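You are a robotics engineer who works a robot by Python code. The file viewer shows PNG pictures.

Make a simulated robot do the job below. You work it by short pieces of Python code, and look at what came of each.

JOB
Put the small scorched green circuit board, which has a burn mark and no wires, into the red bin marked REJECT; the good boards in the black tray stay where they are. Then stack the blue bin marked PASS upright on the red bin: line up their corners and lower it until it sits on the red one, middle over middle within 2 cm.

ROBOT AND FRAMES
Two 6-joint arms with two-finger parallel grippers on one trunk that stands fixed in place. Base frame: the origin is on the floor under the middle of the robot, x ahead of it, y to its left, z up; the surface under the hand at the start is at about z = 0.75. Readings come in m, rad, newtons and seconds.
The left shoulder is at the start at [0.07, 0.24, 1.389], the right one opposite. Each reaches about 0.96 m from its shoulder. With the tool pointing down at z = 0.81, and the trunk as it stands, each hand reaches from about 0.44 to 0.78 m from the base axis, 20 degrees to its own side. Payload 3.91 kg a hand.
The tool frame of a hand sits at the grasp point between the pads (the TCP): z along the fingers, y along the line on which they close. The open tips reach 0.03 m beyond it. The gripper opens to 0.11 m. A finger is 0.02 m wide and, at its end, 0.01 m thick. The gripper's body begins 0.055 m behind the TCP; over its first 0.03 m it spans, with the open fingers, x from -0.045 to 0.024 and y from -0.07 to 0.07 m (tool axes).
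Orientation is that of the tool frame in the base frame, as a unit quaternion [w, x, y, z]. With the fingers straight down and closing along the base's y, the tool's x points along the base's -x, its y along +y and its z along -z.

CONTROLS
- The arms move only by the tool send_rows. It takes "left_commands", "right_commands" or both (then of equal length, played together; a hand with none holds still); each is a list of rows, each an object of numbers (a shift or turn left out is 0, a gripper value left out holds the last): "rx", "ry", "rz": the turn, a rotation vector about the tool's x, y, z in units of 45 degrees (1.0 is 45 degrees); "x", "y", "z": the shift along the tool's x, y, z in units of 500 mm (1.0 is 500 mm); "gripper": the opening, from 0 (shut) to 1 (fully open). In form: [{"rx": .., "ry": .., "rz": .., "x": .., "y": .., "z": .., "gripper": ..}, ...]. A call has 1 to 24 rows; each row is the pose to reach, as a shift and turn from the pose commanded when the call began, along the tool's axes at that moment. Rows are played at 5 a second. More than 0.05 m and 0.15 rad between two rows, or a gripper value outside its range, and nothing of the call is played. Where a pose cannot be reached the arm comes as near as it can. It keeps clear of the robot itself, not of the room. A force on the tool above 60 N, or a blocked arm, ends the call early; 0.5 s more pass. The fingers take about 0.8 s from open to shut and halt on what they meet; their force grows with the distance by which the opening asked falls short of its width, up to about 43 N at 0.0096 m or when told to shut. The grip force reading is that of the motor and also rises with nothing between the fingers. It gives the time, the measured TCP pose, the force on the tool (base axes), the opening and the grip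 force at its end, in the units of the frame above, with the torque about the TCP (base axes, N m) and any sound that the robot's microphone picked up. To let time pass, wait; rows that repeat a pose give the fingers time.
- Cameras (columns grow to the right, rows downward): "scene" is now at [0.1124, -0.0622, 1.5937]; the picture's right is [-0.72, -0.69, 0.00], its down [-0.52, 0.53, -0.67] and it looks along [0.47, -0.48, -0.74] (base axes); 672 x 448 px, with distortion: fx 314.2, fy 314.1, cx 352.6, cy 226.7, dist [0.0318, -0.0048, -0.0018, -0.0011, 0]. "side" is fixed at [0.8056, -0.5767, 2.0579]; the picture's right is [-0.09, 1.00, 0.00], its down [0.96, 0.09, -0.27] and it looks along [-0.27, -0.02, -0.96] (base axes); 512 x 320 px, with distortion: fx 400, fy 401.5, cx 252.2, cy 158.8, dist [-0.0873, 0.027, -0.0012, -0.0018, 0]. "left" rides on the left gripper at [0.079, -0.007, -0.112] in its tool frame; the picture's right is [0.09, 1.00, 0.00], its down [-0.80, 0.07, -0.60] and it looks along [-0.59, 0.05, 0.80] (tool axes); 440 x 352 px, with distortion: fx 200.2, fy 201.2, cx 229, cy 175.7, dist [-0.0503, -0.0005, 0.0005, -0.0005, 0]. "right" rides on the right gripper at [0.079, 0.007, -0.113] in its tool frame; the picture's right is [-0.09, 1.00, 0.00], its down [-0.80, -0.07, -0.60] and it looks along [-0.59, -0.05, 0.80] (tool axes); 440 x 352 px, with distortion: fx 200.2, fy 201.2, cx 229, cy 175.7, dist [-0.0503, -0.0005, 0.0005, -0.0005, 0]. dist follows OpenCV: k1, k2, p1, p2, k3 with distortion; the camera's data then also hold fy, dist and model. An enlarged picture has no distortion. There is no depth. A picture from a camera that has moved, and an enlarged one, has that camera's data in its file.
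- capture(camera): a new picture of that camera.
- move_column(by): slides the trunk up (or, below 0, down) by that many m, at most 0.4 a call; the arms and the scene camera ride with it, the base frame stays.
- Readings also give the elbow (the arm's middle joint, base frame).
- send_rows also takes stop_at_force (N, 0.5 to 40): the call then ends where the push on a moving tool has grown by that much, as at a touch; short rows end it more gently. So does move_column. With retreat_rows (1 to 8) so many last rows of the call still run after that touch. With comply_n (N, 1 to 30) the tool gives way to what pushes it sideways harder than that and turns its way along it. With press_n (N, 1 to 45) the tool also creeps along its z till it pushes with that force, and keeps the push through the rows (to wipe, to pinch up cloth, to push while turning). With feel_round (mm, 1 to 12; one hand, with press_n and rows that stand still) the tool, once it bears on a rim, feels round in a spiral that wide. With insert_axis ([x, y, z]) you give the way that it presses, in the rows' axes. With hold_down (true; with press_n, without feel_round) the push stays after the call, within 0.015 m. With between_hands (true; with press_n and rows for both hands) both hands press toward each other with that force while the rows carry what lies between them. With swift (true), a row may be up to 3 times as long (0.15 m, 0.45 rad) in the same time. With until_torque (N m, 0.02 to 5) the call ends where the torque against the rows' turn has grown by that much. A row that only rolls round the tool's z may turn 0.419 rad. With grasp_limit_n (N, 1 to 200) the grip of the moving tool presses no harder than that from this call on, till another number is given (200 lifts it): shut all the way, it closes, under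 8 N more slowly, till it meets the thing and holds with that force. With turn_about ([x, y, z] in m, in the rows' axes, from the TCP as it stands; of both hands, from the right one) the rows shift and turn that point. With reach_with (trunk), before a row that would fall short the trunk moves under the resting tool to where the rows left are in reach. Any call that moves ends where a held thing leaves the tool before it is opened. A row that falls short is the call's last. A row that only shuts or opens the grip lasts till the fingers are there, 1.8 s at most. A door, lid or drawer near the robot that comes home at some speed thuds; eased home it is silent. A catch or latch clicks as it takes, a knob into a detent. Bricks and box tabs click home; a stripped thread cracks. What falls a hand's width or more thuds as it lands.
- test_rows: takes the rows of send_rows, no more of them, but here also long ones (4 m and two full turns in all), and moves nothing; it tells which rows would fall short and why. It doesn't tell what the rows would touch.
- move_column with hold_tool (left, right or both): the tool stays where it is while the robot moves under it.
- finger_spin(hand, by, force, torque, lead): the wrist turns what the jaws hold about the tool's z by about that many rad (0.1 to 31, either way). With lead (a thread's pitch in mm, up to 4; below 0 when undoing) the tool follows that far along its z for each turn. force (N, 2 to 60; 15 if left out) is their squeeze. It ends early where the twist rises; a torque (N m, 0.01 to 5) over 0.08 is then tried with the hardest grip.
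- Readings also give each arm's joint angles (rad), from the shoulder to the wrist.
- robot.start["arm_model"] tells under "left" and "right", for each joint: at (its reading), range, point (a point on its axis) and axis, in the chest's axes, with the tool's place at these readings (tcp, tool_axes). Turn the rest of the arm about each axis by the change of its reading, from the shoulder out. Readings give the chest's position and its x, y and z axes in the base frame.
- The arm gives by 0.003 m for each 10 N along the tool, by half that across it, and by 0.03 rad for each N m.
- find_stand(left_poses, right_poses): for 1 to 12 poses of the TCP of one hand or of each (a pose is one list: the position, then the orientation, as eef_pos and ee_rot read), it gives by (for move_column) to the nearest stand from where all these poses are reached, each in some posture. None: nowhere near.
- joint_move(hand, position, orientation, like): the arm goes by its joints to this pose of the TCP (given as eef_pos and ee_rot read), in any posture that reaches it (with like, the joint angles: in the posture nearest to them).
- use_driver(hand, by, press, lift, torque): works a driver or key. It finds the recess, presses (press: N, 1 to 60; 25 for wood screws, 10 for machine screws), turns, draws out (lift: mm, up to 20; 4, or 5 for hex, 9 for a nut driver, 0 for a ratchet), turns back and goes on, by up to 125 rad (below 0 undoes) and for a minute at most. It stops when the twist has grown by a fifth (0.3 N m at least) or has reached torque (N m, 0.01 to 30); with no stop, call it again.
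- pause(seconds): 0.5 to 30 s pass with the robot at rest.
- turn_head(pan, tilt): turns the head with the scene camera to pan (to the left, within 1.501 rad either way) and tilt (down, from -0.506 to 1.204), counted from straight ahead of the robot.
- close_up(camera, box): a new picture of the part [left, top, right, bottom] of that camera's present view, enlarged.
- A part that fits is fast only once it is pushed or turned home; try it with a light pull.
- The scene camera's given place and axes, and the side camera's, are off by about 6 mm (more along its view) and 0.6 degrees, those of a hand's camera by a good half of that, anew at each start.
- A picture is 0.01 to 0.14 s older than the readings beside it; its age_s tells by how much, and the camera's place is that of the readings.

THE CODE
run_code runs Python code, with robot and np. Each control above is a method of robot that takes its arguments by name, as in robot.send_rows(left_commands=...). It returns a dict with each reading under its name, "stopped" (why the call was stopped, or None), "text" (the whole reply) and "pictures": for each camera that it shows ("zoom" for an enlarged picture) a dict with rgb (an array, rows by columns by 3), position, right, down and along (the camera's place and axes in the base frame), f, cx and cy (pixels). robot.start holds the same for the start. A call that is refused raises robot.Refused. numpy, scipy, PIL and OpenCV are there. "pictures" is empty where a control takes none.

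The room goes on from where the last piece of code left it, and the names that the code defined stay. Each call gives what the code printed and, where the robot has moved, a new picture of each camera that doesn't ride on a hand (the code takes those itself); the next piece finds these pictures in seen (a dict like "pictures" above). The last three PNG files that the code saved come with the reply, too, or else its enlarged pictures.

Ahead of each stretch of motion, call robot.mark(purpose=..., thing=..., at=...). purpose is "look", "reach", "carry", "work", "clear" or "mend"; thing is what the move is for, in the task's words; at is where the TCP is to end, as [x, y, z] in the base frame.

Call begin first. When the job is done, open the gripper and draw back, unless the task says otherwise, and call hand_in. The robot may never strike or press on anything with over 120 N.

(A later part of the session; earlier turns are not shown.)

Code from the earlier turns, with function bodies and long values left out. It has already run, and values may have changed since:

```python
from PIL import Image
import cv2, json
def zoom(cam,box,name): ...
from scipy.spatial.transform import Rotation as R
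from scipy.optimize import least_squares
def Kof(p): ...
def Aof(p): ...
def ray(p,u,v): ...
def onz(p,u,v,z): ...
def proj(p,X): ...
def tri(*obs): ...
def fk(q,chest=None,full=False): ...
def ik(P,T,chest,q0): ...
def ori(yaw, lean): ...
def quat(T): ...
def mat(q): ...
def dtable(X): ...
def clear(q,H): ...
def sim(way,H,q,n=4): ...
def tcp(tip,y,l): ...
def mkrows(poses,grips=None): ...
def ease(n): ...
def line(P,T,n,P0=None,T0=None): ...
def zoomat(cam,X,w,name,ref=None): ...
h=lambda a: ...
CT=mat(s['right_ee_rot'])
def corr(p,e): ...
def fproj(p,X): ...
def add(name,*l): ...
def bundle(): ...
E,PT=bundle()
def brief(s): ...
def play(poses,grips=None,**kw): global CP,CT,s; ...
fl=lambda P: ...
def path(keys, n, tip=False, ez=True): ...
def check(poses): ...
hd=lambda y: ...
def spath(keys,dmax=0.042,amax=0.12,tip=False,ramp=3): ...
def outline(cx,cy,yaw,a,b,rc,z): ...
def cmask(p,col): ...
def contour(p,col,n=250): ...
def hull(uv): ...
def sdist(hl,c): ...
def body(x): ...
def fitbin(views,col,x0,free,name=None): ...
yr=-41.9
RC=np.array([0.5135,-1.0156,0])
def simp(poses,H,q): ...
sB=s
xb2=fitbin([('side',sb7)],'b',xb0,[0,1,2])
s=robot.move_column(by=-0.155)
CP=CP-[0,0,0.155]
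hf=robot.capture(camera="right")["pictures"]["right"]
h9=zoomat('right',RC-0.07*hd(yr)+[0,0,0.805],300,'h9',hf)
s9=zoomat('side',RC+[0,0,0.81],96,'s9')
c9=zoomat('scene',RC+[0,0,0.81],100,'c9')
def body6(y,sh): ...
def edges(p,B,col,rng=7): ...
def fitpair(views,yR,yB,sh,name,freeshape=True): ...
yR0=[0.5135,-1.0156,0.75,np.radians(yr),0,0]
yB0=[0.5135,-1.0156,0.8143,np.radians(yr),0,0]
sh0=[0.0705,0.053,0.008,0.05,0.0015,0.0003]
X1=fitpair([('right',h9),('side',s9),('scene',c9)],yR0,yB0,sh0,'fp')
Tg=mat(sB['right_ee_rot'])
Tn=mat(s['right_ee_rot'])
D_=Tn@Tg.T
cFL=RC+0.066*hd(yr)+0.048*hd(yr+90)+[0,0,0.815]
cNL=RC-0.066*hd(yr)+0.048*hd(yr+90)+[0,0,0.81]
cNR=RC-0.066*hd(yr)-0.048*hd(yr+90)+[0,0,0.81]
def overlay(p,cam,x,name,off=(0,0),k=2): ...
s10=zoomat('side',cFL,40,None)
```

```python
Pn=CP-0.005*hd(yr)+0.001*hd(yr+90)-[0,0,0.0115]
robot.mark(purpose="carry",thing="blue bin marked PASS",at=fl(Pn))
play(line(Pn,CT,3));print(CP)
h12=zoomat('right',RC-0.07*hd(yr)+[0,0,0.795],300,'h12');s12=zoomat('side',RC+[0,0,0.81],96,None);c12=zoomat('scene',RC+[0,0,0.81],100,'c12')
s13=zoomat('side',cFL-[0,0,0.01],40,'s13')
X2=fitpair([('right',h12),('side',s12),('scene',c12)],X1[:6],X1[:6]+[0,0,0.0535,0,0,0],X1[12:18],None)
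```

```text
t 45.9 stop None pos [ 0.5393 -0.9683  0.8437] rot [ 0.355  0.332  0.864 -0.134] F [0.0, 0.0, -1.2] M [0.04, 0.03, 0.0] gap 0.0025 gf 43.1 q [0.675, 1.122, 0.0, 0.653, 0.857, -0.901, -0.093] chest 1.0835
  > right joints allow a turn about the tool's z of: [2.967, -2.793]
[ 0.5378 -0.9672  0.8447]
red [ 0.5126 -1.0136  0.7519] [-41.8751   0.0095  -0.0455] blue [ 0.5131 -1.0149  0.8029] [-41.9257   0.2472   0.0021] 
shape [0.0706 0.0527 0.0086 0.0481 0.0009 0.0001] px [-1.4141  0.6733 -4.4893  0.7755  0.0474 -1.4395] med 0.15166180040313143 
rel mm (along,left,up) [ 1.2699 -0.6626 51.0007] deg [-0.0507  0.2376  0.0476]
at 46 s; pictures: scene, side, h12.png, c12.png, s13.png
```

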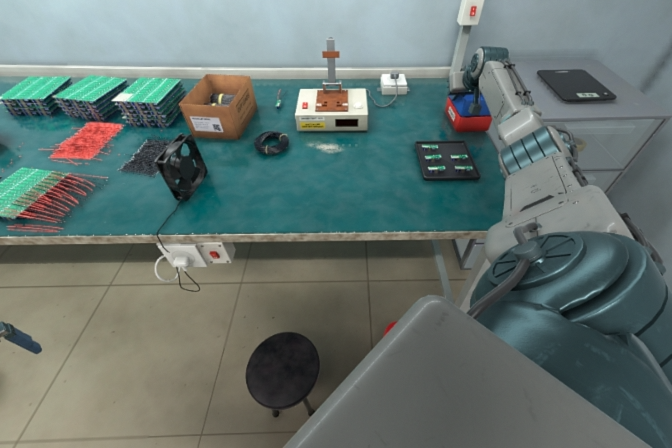

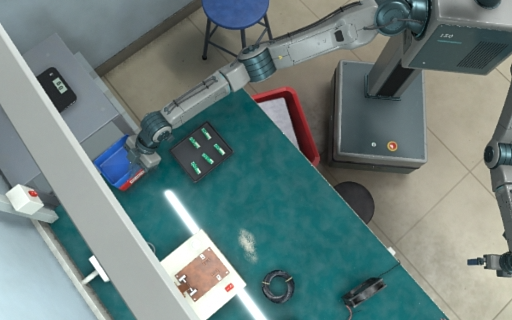

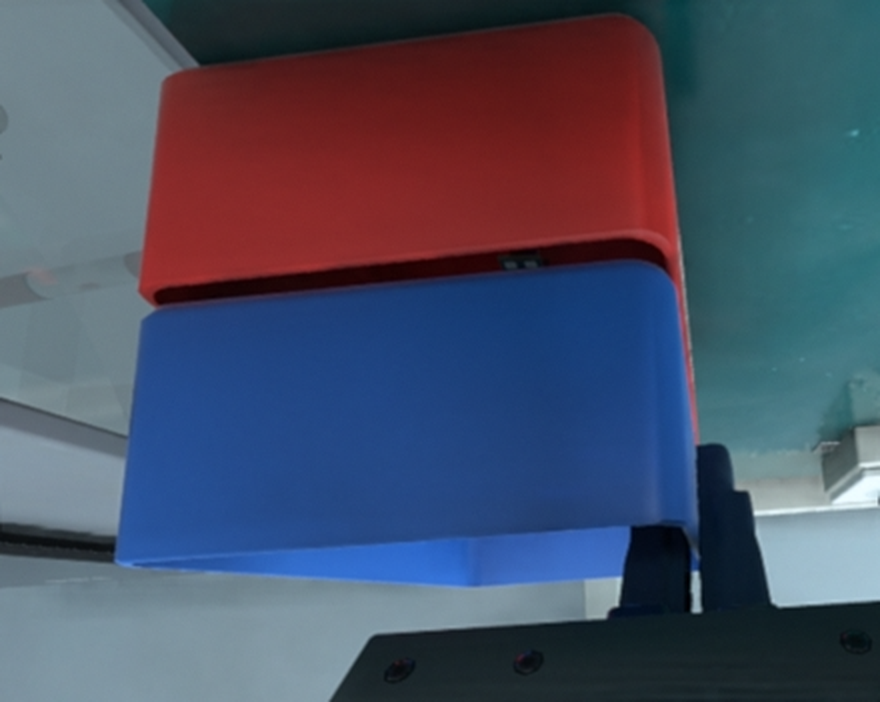

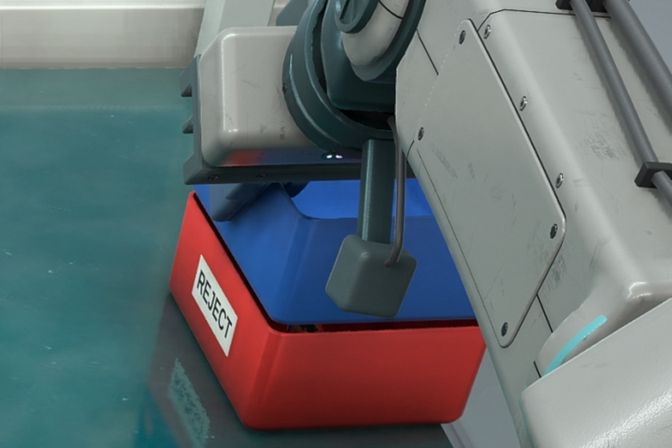

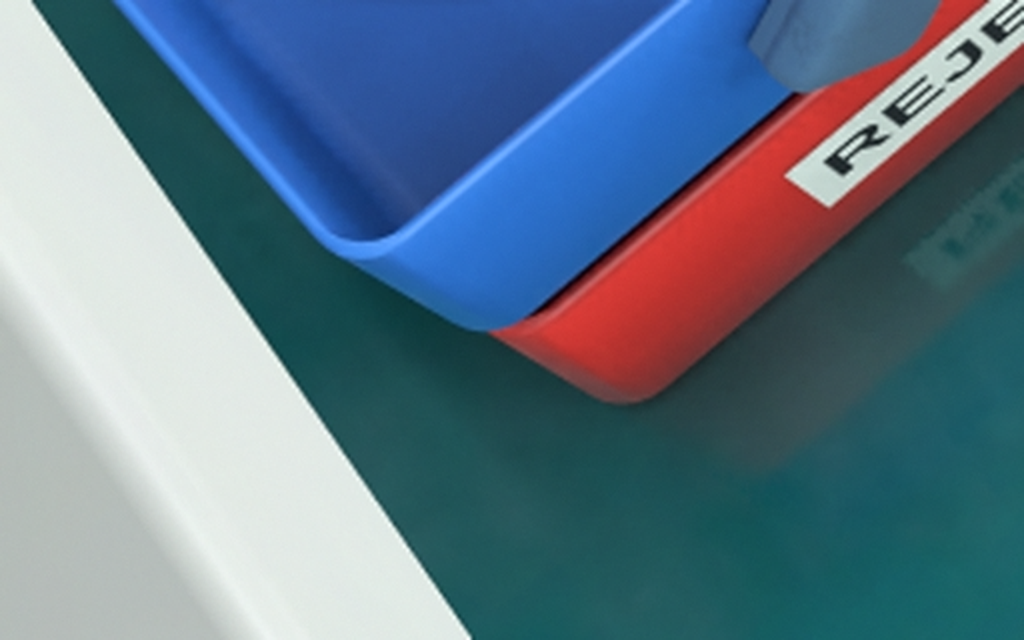

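```python
Pn=CP-0.0013*hd(yr)+0.0006*hd(yr+90)
poses=[(Pn-[0,0,d],CT) for d in (0.0004,0.0012,0.002,0.0028,0.0036,0.0044,0.0052,0.006)]
robot.mark(purpose="carry",thing="blue bin marked PASS",at=fl(Pn-[0,0,0.003]))
play(poses,stop_at_force=3.5);print(CP)
h12=zoomat('right',RC-0.07*hd(yr)+[0,0,0.795],300,'h12');s12=zoomat('side',RC+[0,0,0.81],96,None);c12=zoomat('scene',RC+[0,0,0.81],100,'c12')
s13=zoomat('side',cFL-[0,0,0.01],40,'s13')
X3=fitpair([('right',h12),('side',s12),('scene',c12)],X2[:6],X2[:6]+[0,0,0.049,0,0,0],X2[12:18],None)
```

```text
t 47.8 stop stopped in row 7 (right hand): the force on the tool changed by as much as was asked; the commanded pose now lies on the row's line, as far along as the tool got pos [ 0.5384 -0.966   0.8405] rot [ 0.358  0.331  0.863 -0.136] F [-0.3, 0.5, 0.8] M [-0.02, 0.01, -0.04] gap 0.0025 gf 42.7 q [0.641, 1.127, 0.0, 0.679, 0.867, -0.892, -0.068] chest 1.0835
  > right joints allow a turn about the tool's z of: [2.967, -2.793]
  > stopped in row 7 (right hand): the force on the tool changed by as much as was asked; the commanded pose now lies on the row's line, as far along as the tool got
[ 0.5384 -0.966   0.8405]
red [ 0.5127 -1.013   0.7523] [-41.7661   0.0014  -0.0869] blue [ 0.5126 -1.0122  0.8018] [-41.8706  -0.3603  -0.2467] 
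shape [0.0707 0.0526 0.0088 0.0479 0.0008 0.0001] px [-1.1131 -0.5465 -5.2061  0.2899  0.6377 -1.3524] med 0.1609839816741936 
rel mm (along,left,up) [-0.6123  0.3352 49.4754] deg [-0.1045 -0.3617 -0.1598]
at 48 s; pictures: scene, side, h12.png, c12.png, s13.png
```

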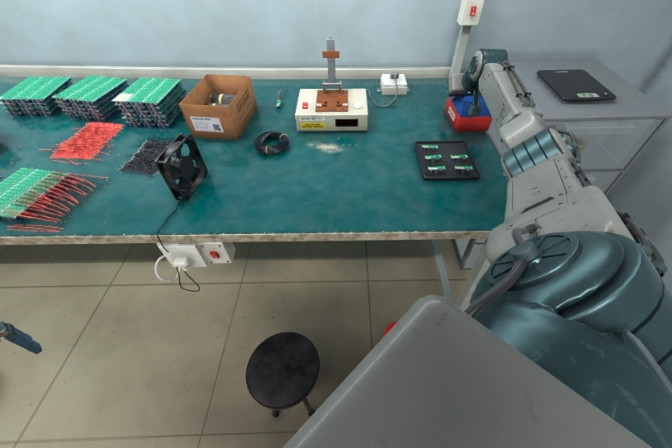

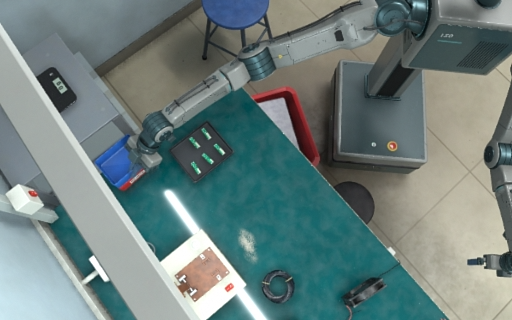

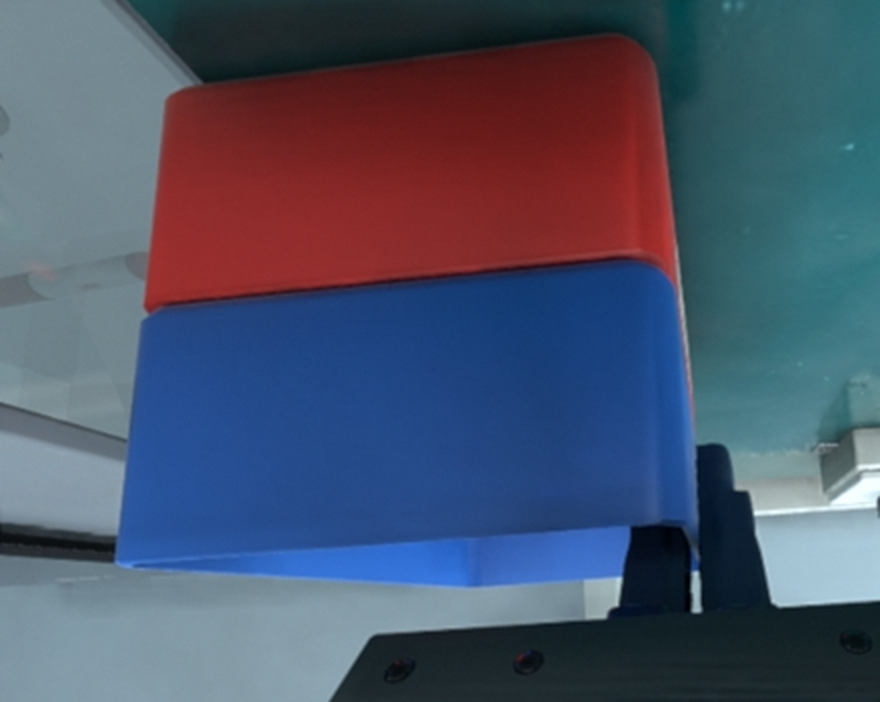

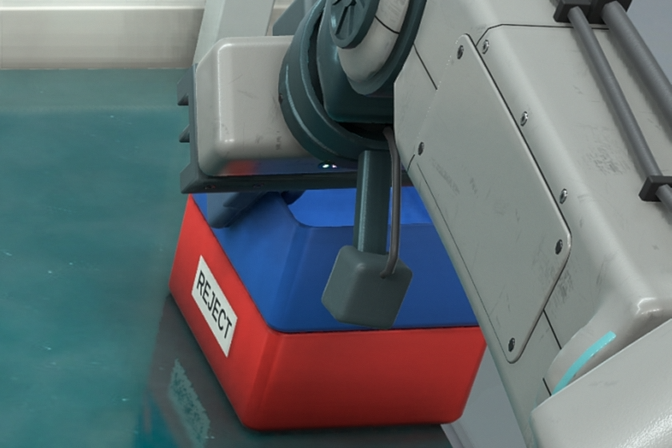

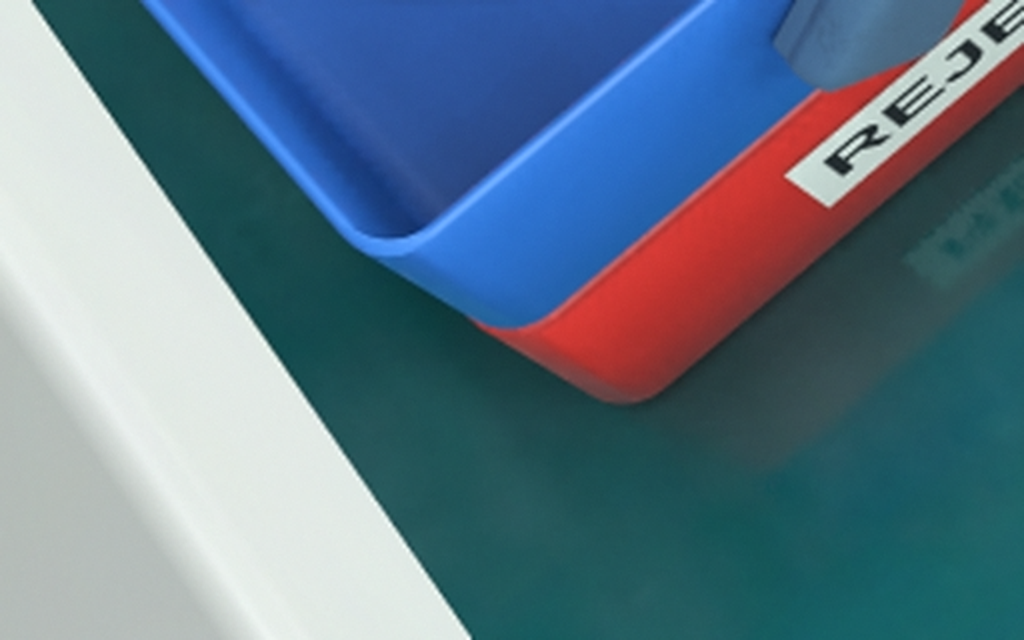

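```python
Pe=CP-0.11*hd(yr)+0.04*hd(yr+90)+[0,0,0.12]
robot.mark(purpose="clear",thing="blue bin marked PASS",at=fl(Pe))
play([(CP,CT)],0.3)
h13=zoomat('right',RC-0.07*hd(yr)+[0,0,0.795],300,None)
poses=path([(0,*CP,yr,45),(0.38,*(CP-0.018*hd(yr)+[0,0,0.06]),yr,45),(1,*Pe,yr,45)],10)
if check(poses): play(poses,[0.3]*6+[0.5,0.75,1,1])
s14=zoomat('side',RC+[0,0,0.81],96,None);c14=zoomat('scene',RC+[0,0,0.81],100,'c14');h14=zoomat('right',RC+[0,0,0.81],200,'h14')
X4=fitpair([('right',h14),('side',s14),('scene',c14)],X3[:6],X3[:6]+[0,0,0.049,0,0,0],X3[12:18],None)
z8=zoom("side",[90,105,290,230],"z8")
```

```text
t 48.5 stop None pos [ 0.5384 -0.966   0.8402] rot [ 0.357  0.33   0.863 -0.136] F [-0.3, 0.0, -0.5] M [0.02, 0.0, 0.03] gap 0.0333 gf 0.0 q [0.641, 1.127, 0.0, 0.679, 0.867, -0.892, -0.068] chest 1.0835
  > right joints allow a turn about the tool's z of: [2.967, -2.793]
max step 0.024146298237173486 0.0022801410863386882
right hand would fall short: row 7, 8, 9, 10 (row 7: the arm can't take that pose from this posture; short by 0.006 m and 0.0 rad; the last pose is in reach with the trunk moved by -0.2 m; with reach_with the robot looks for a place from which the rows are in reach)
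red [ 0.5128 -1.0131  0.7525] [-41.9148   0.0526  -0.1495] blue [ 0.5125 -1.012   0.8021] [-41.9285  -0.2965  -0.314 ] 
shape [ 0.071   0.0526  0.0094  0.0475  0.001  -0.0001] px [-1.7255 -0.6888 -5.1166  0.0883  0.7133 -1.0406] med 0.21327416792579962 
rel mm (along,left,up) [-1.0647  0.4839 49.6487] deg [-0.0137 -0.3492 -0.1645]
z8 (320, 512, 3) {'position': array([ 0.8056, -0.5767,  2.0579]), 'right': array([-0.0897,  0.996 ,  0.    ]), 'down': array([ 0.9595,  0.0864, -0.2682]), 'along': array([-0.2671, -0.0241, -0.9634]), 'f': 1011.1, 'cx': 415.9, 'cy': 137.3, 'age_s': 0.037}
at 49 s; pictures: scene, side, c14.png, h14.png, z8.png
```

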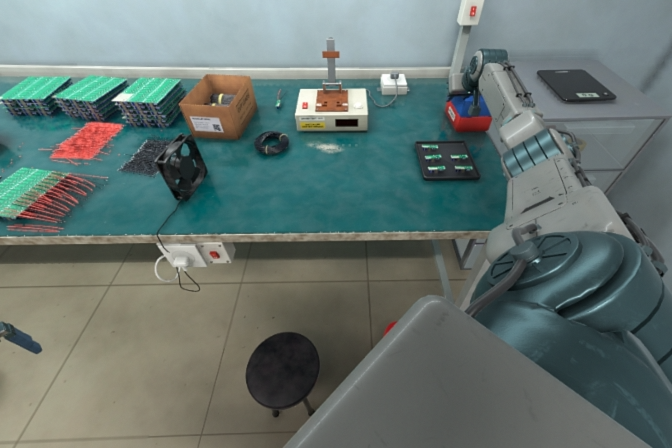

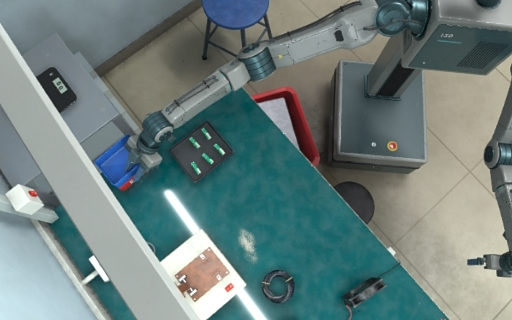

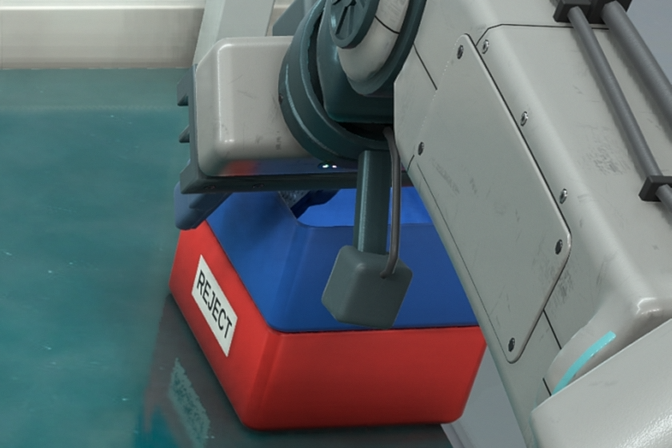

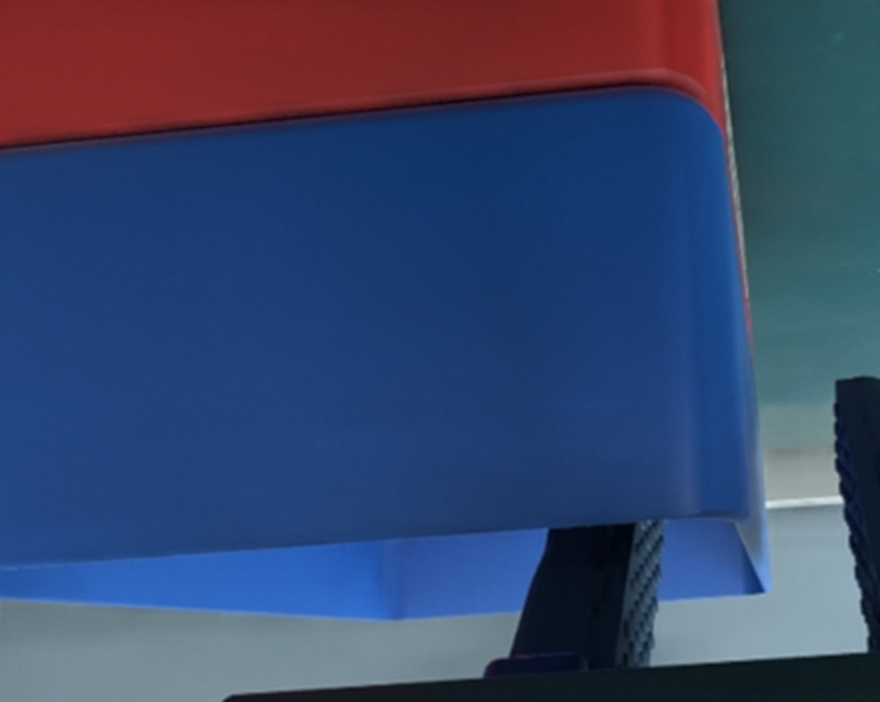

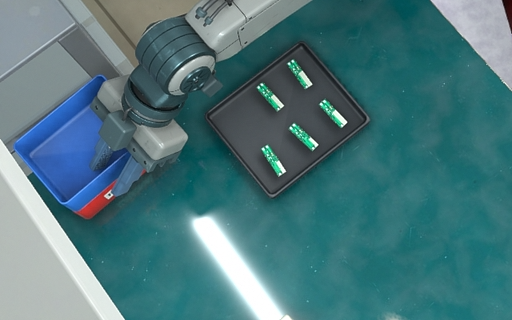

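```python
Pe=np.array([0.565,-0.83,0.95])
poses=path([(0,*CP,yr,45),(0.33,CP[0],CP[1]+0.003,CP[2]+0.06,yr,45),(1,*Pe,yr,45)],11)
if check(poses):
    robot.mark(purpose="clear",thing="blue bin marked PASS",at=fl(Pe))
    play(poses,[0.3]*6+[0.5,0.75,1,1,1])
s14=zoomat('side',RC+[0,0,0.81],96,None);c14=zoomat('scene',RC+[0,0,0.81],100,'c14');h14=zoomat('right',RC+[0,0,0.81],200,'h14')
X4=fitpair([('right',h14),('side',s14)],X3[:6],X3[:6]+[0,0,0.049,0,0,0],X3[12:18],None)
z8=zoom("side",[90,105,290,230],"z8")
```

```text
max step 0.027788975495049825 0.0022801410863386882
every row is in reach
t 51.2 stop None pos [ 0.567  -0.8297  0.951 ] rot [ 0.356  0.332  0.862 -0.139] F [-0.3, -0.6, -0.5] M [0.06, -0.02, -0.01] gap 0.1099 gf 0.1 q [0.419, 1.267, 0.0, 1.312, 0.813, -1.196, 0.482] chest 1.0835
  > right joints allow a turn about the tool's z of: [2.443, -3.491]
red [ 0.5127 -1.0133  0.7517] [-41.6596  -0.0165  -0.0761] blue [ 0.5125 -1.0128  0.8013] [-41.7547  -0.1461  -0.4026] 
shape [0.0704 0.0525 0.0079 0.0475 0.0003 0.0001] px [-0.685  -0.0987 -5.1774  0.1025] med 0.1228045044167799 
rel mm (along,left,up) [-0.5249  0.2295 49.6306] deg [-0.0951 -0.1296 -0.3265]
z8 (320, 512, 3) {'position': array([ 0.8056, -0.5767,  2.0579]), 'right': array([-0.0897,  0.996 ,  0.    ]), 'down': array([ 0.9595,  0.0864, -0.2682]), 'along': array([-0.2671, -0.0241, -0.9634]), 'f': 1011.1, 'cx': 415.9, 'cy': 137.3, 'age_s': 0.04}
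at 51 s; pictures: scene, side, c14.png, h14.png, z8.png
```

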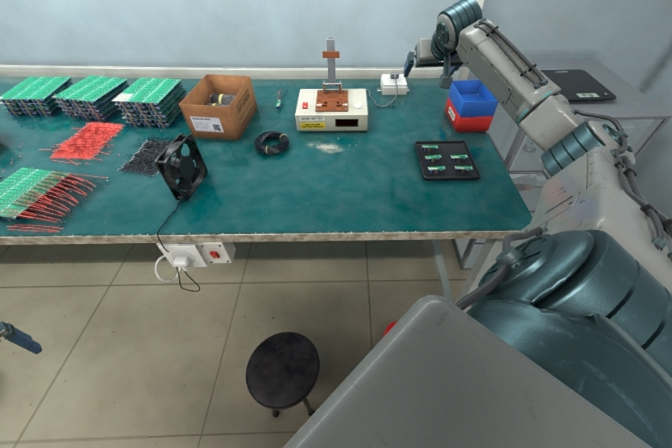

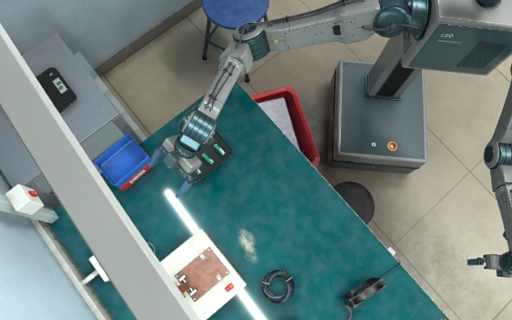

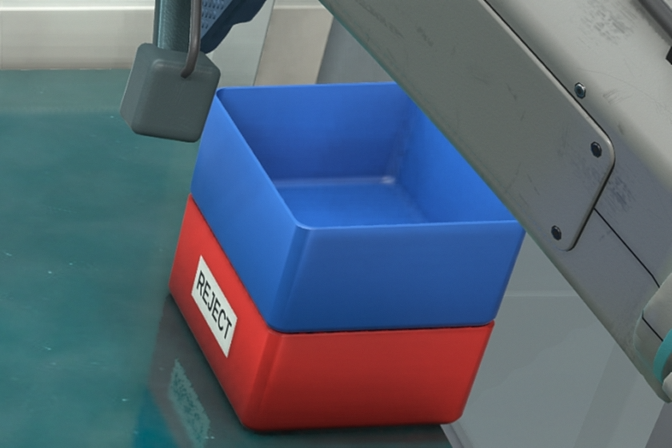

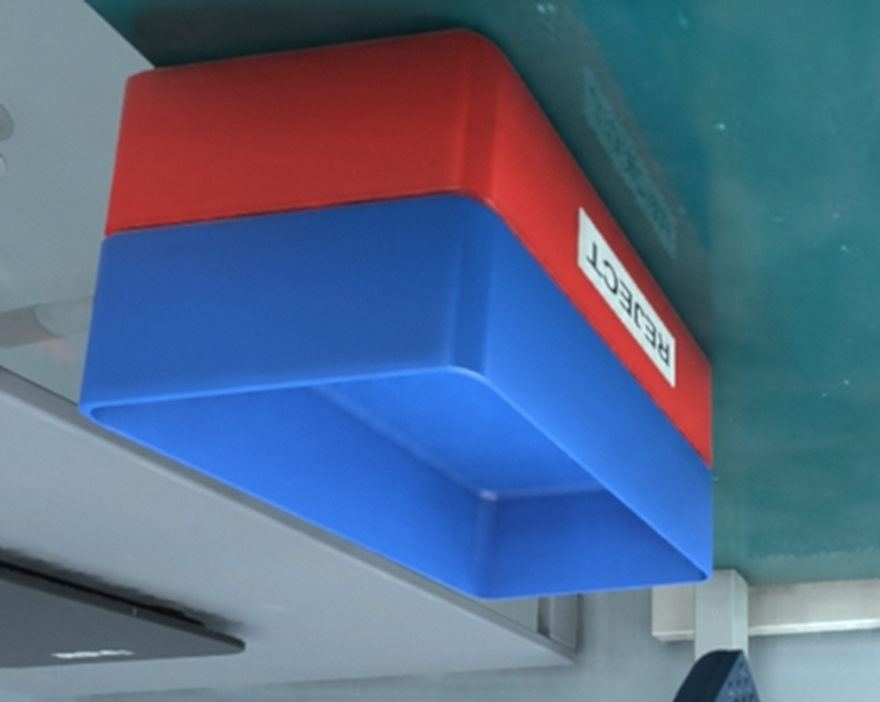

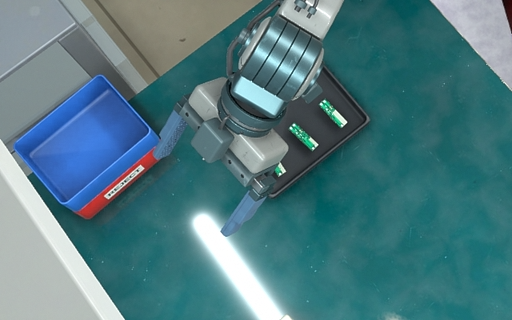

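Request:
hand_in()

```text
Handed in.
```

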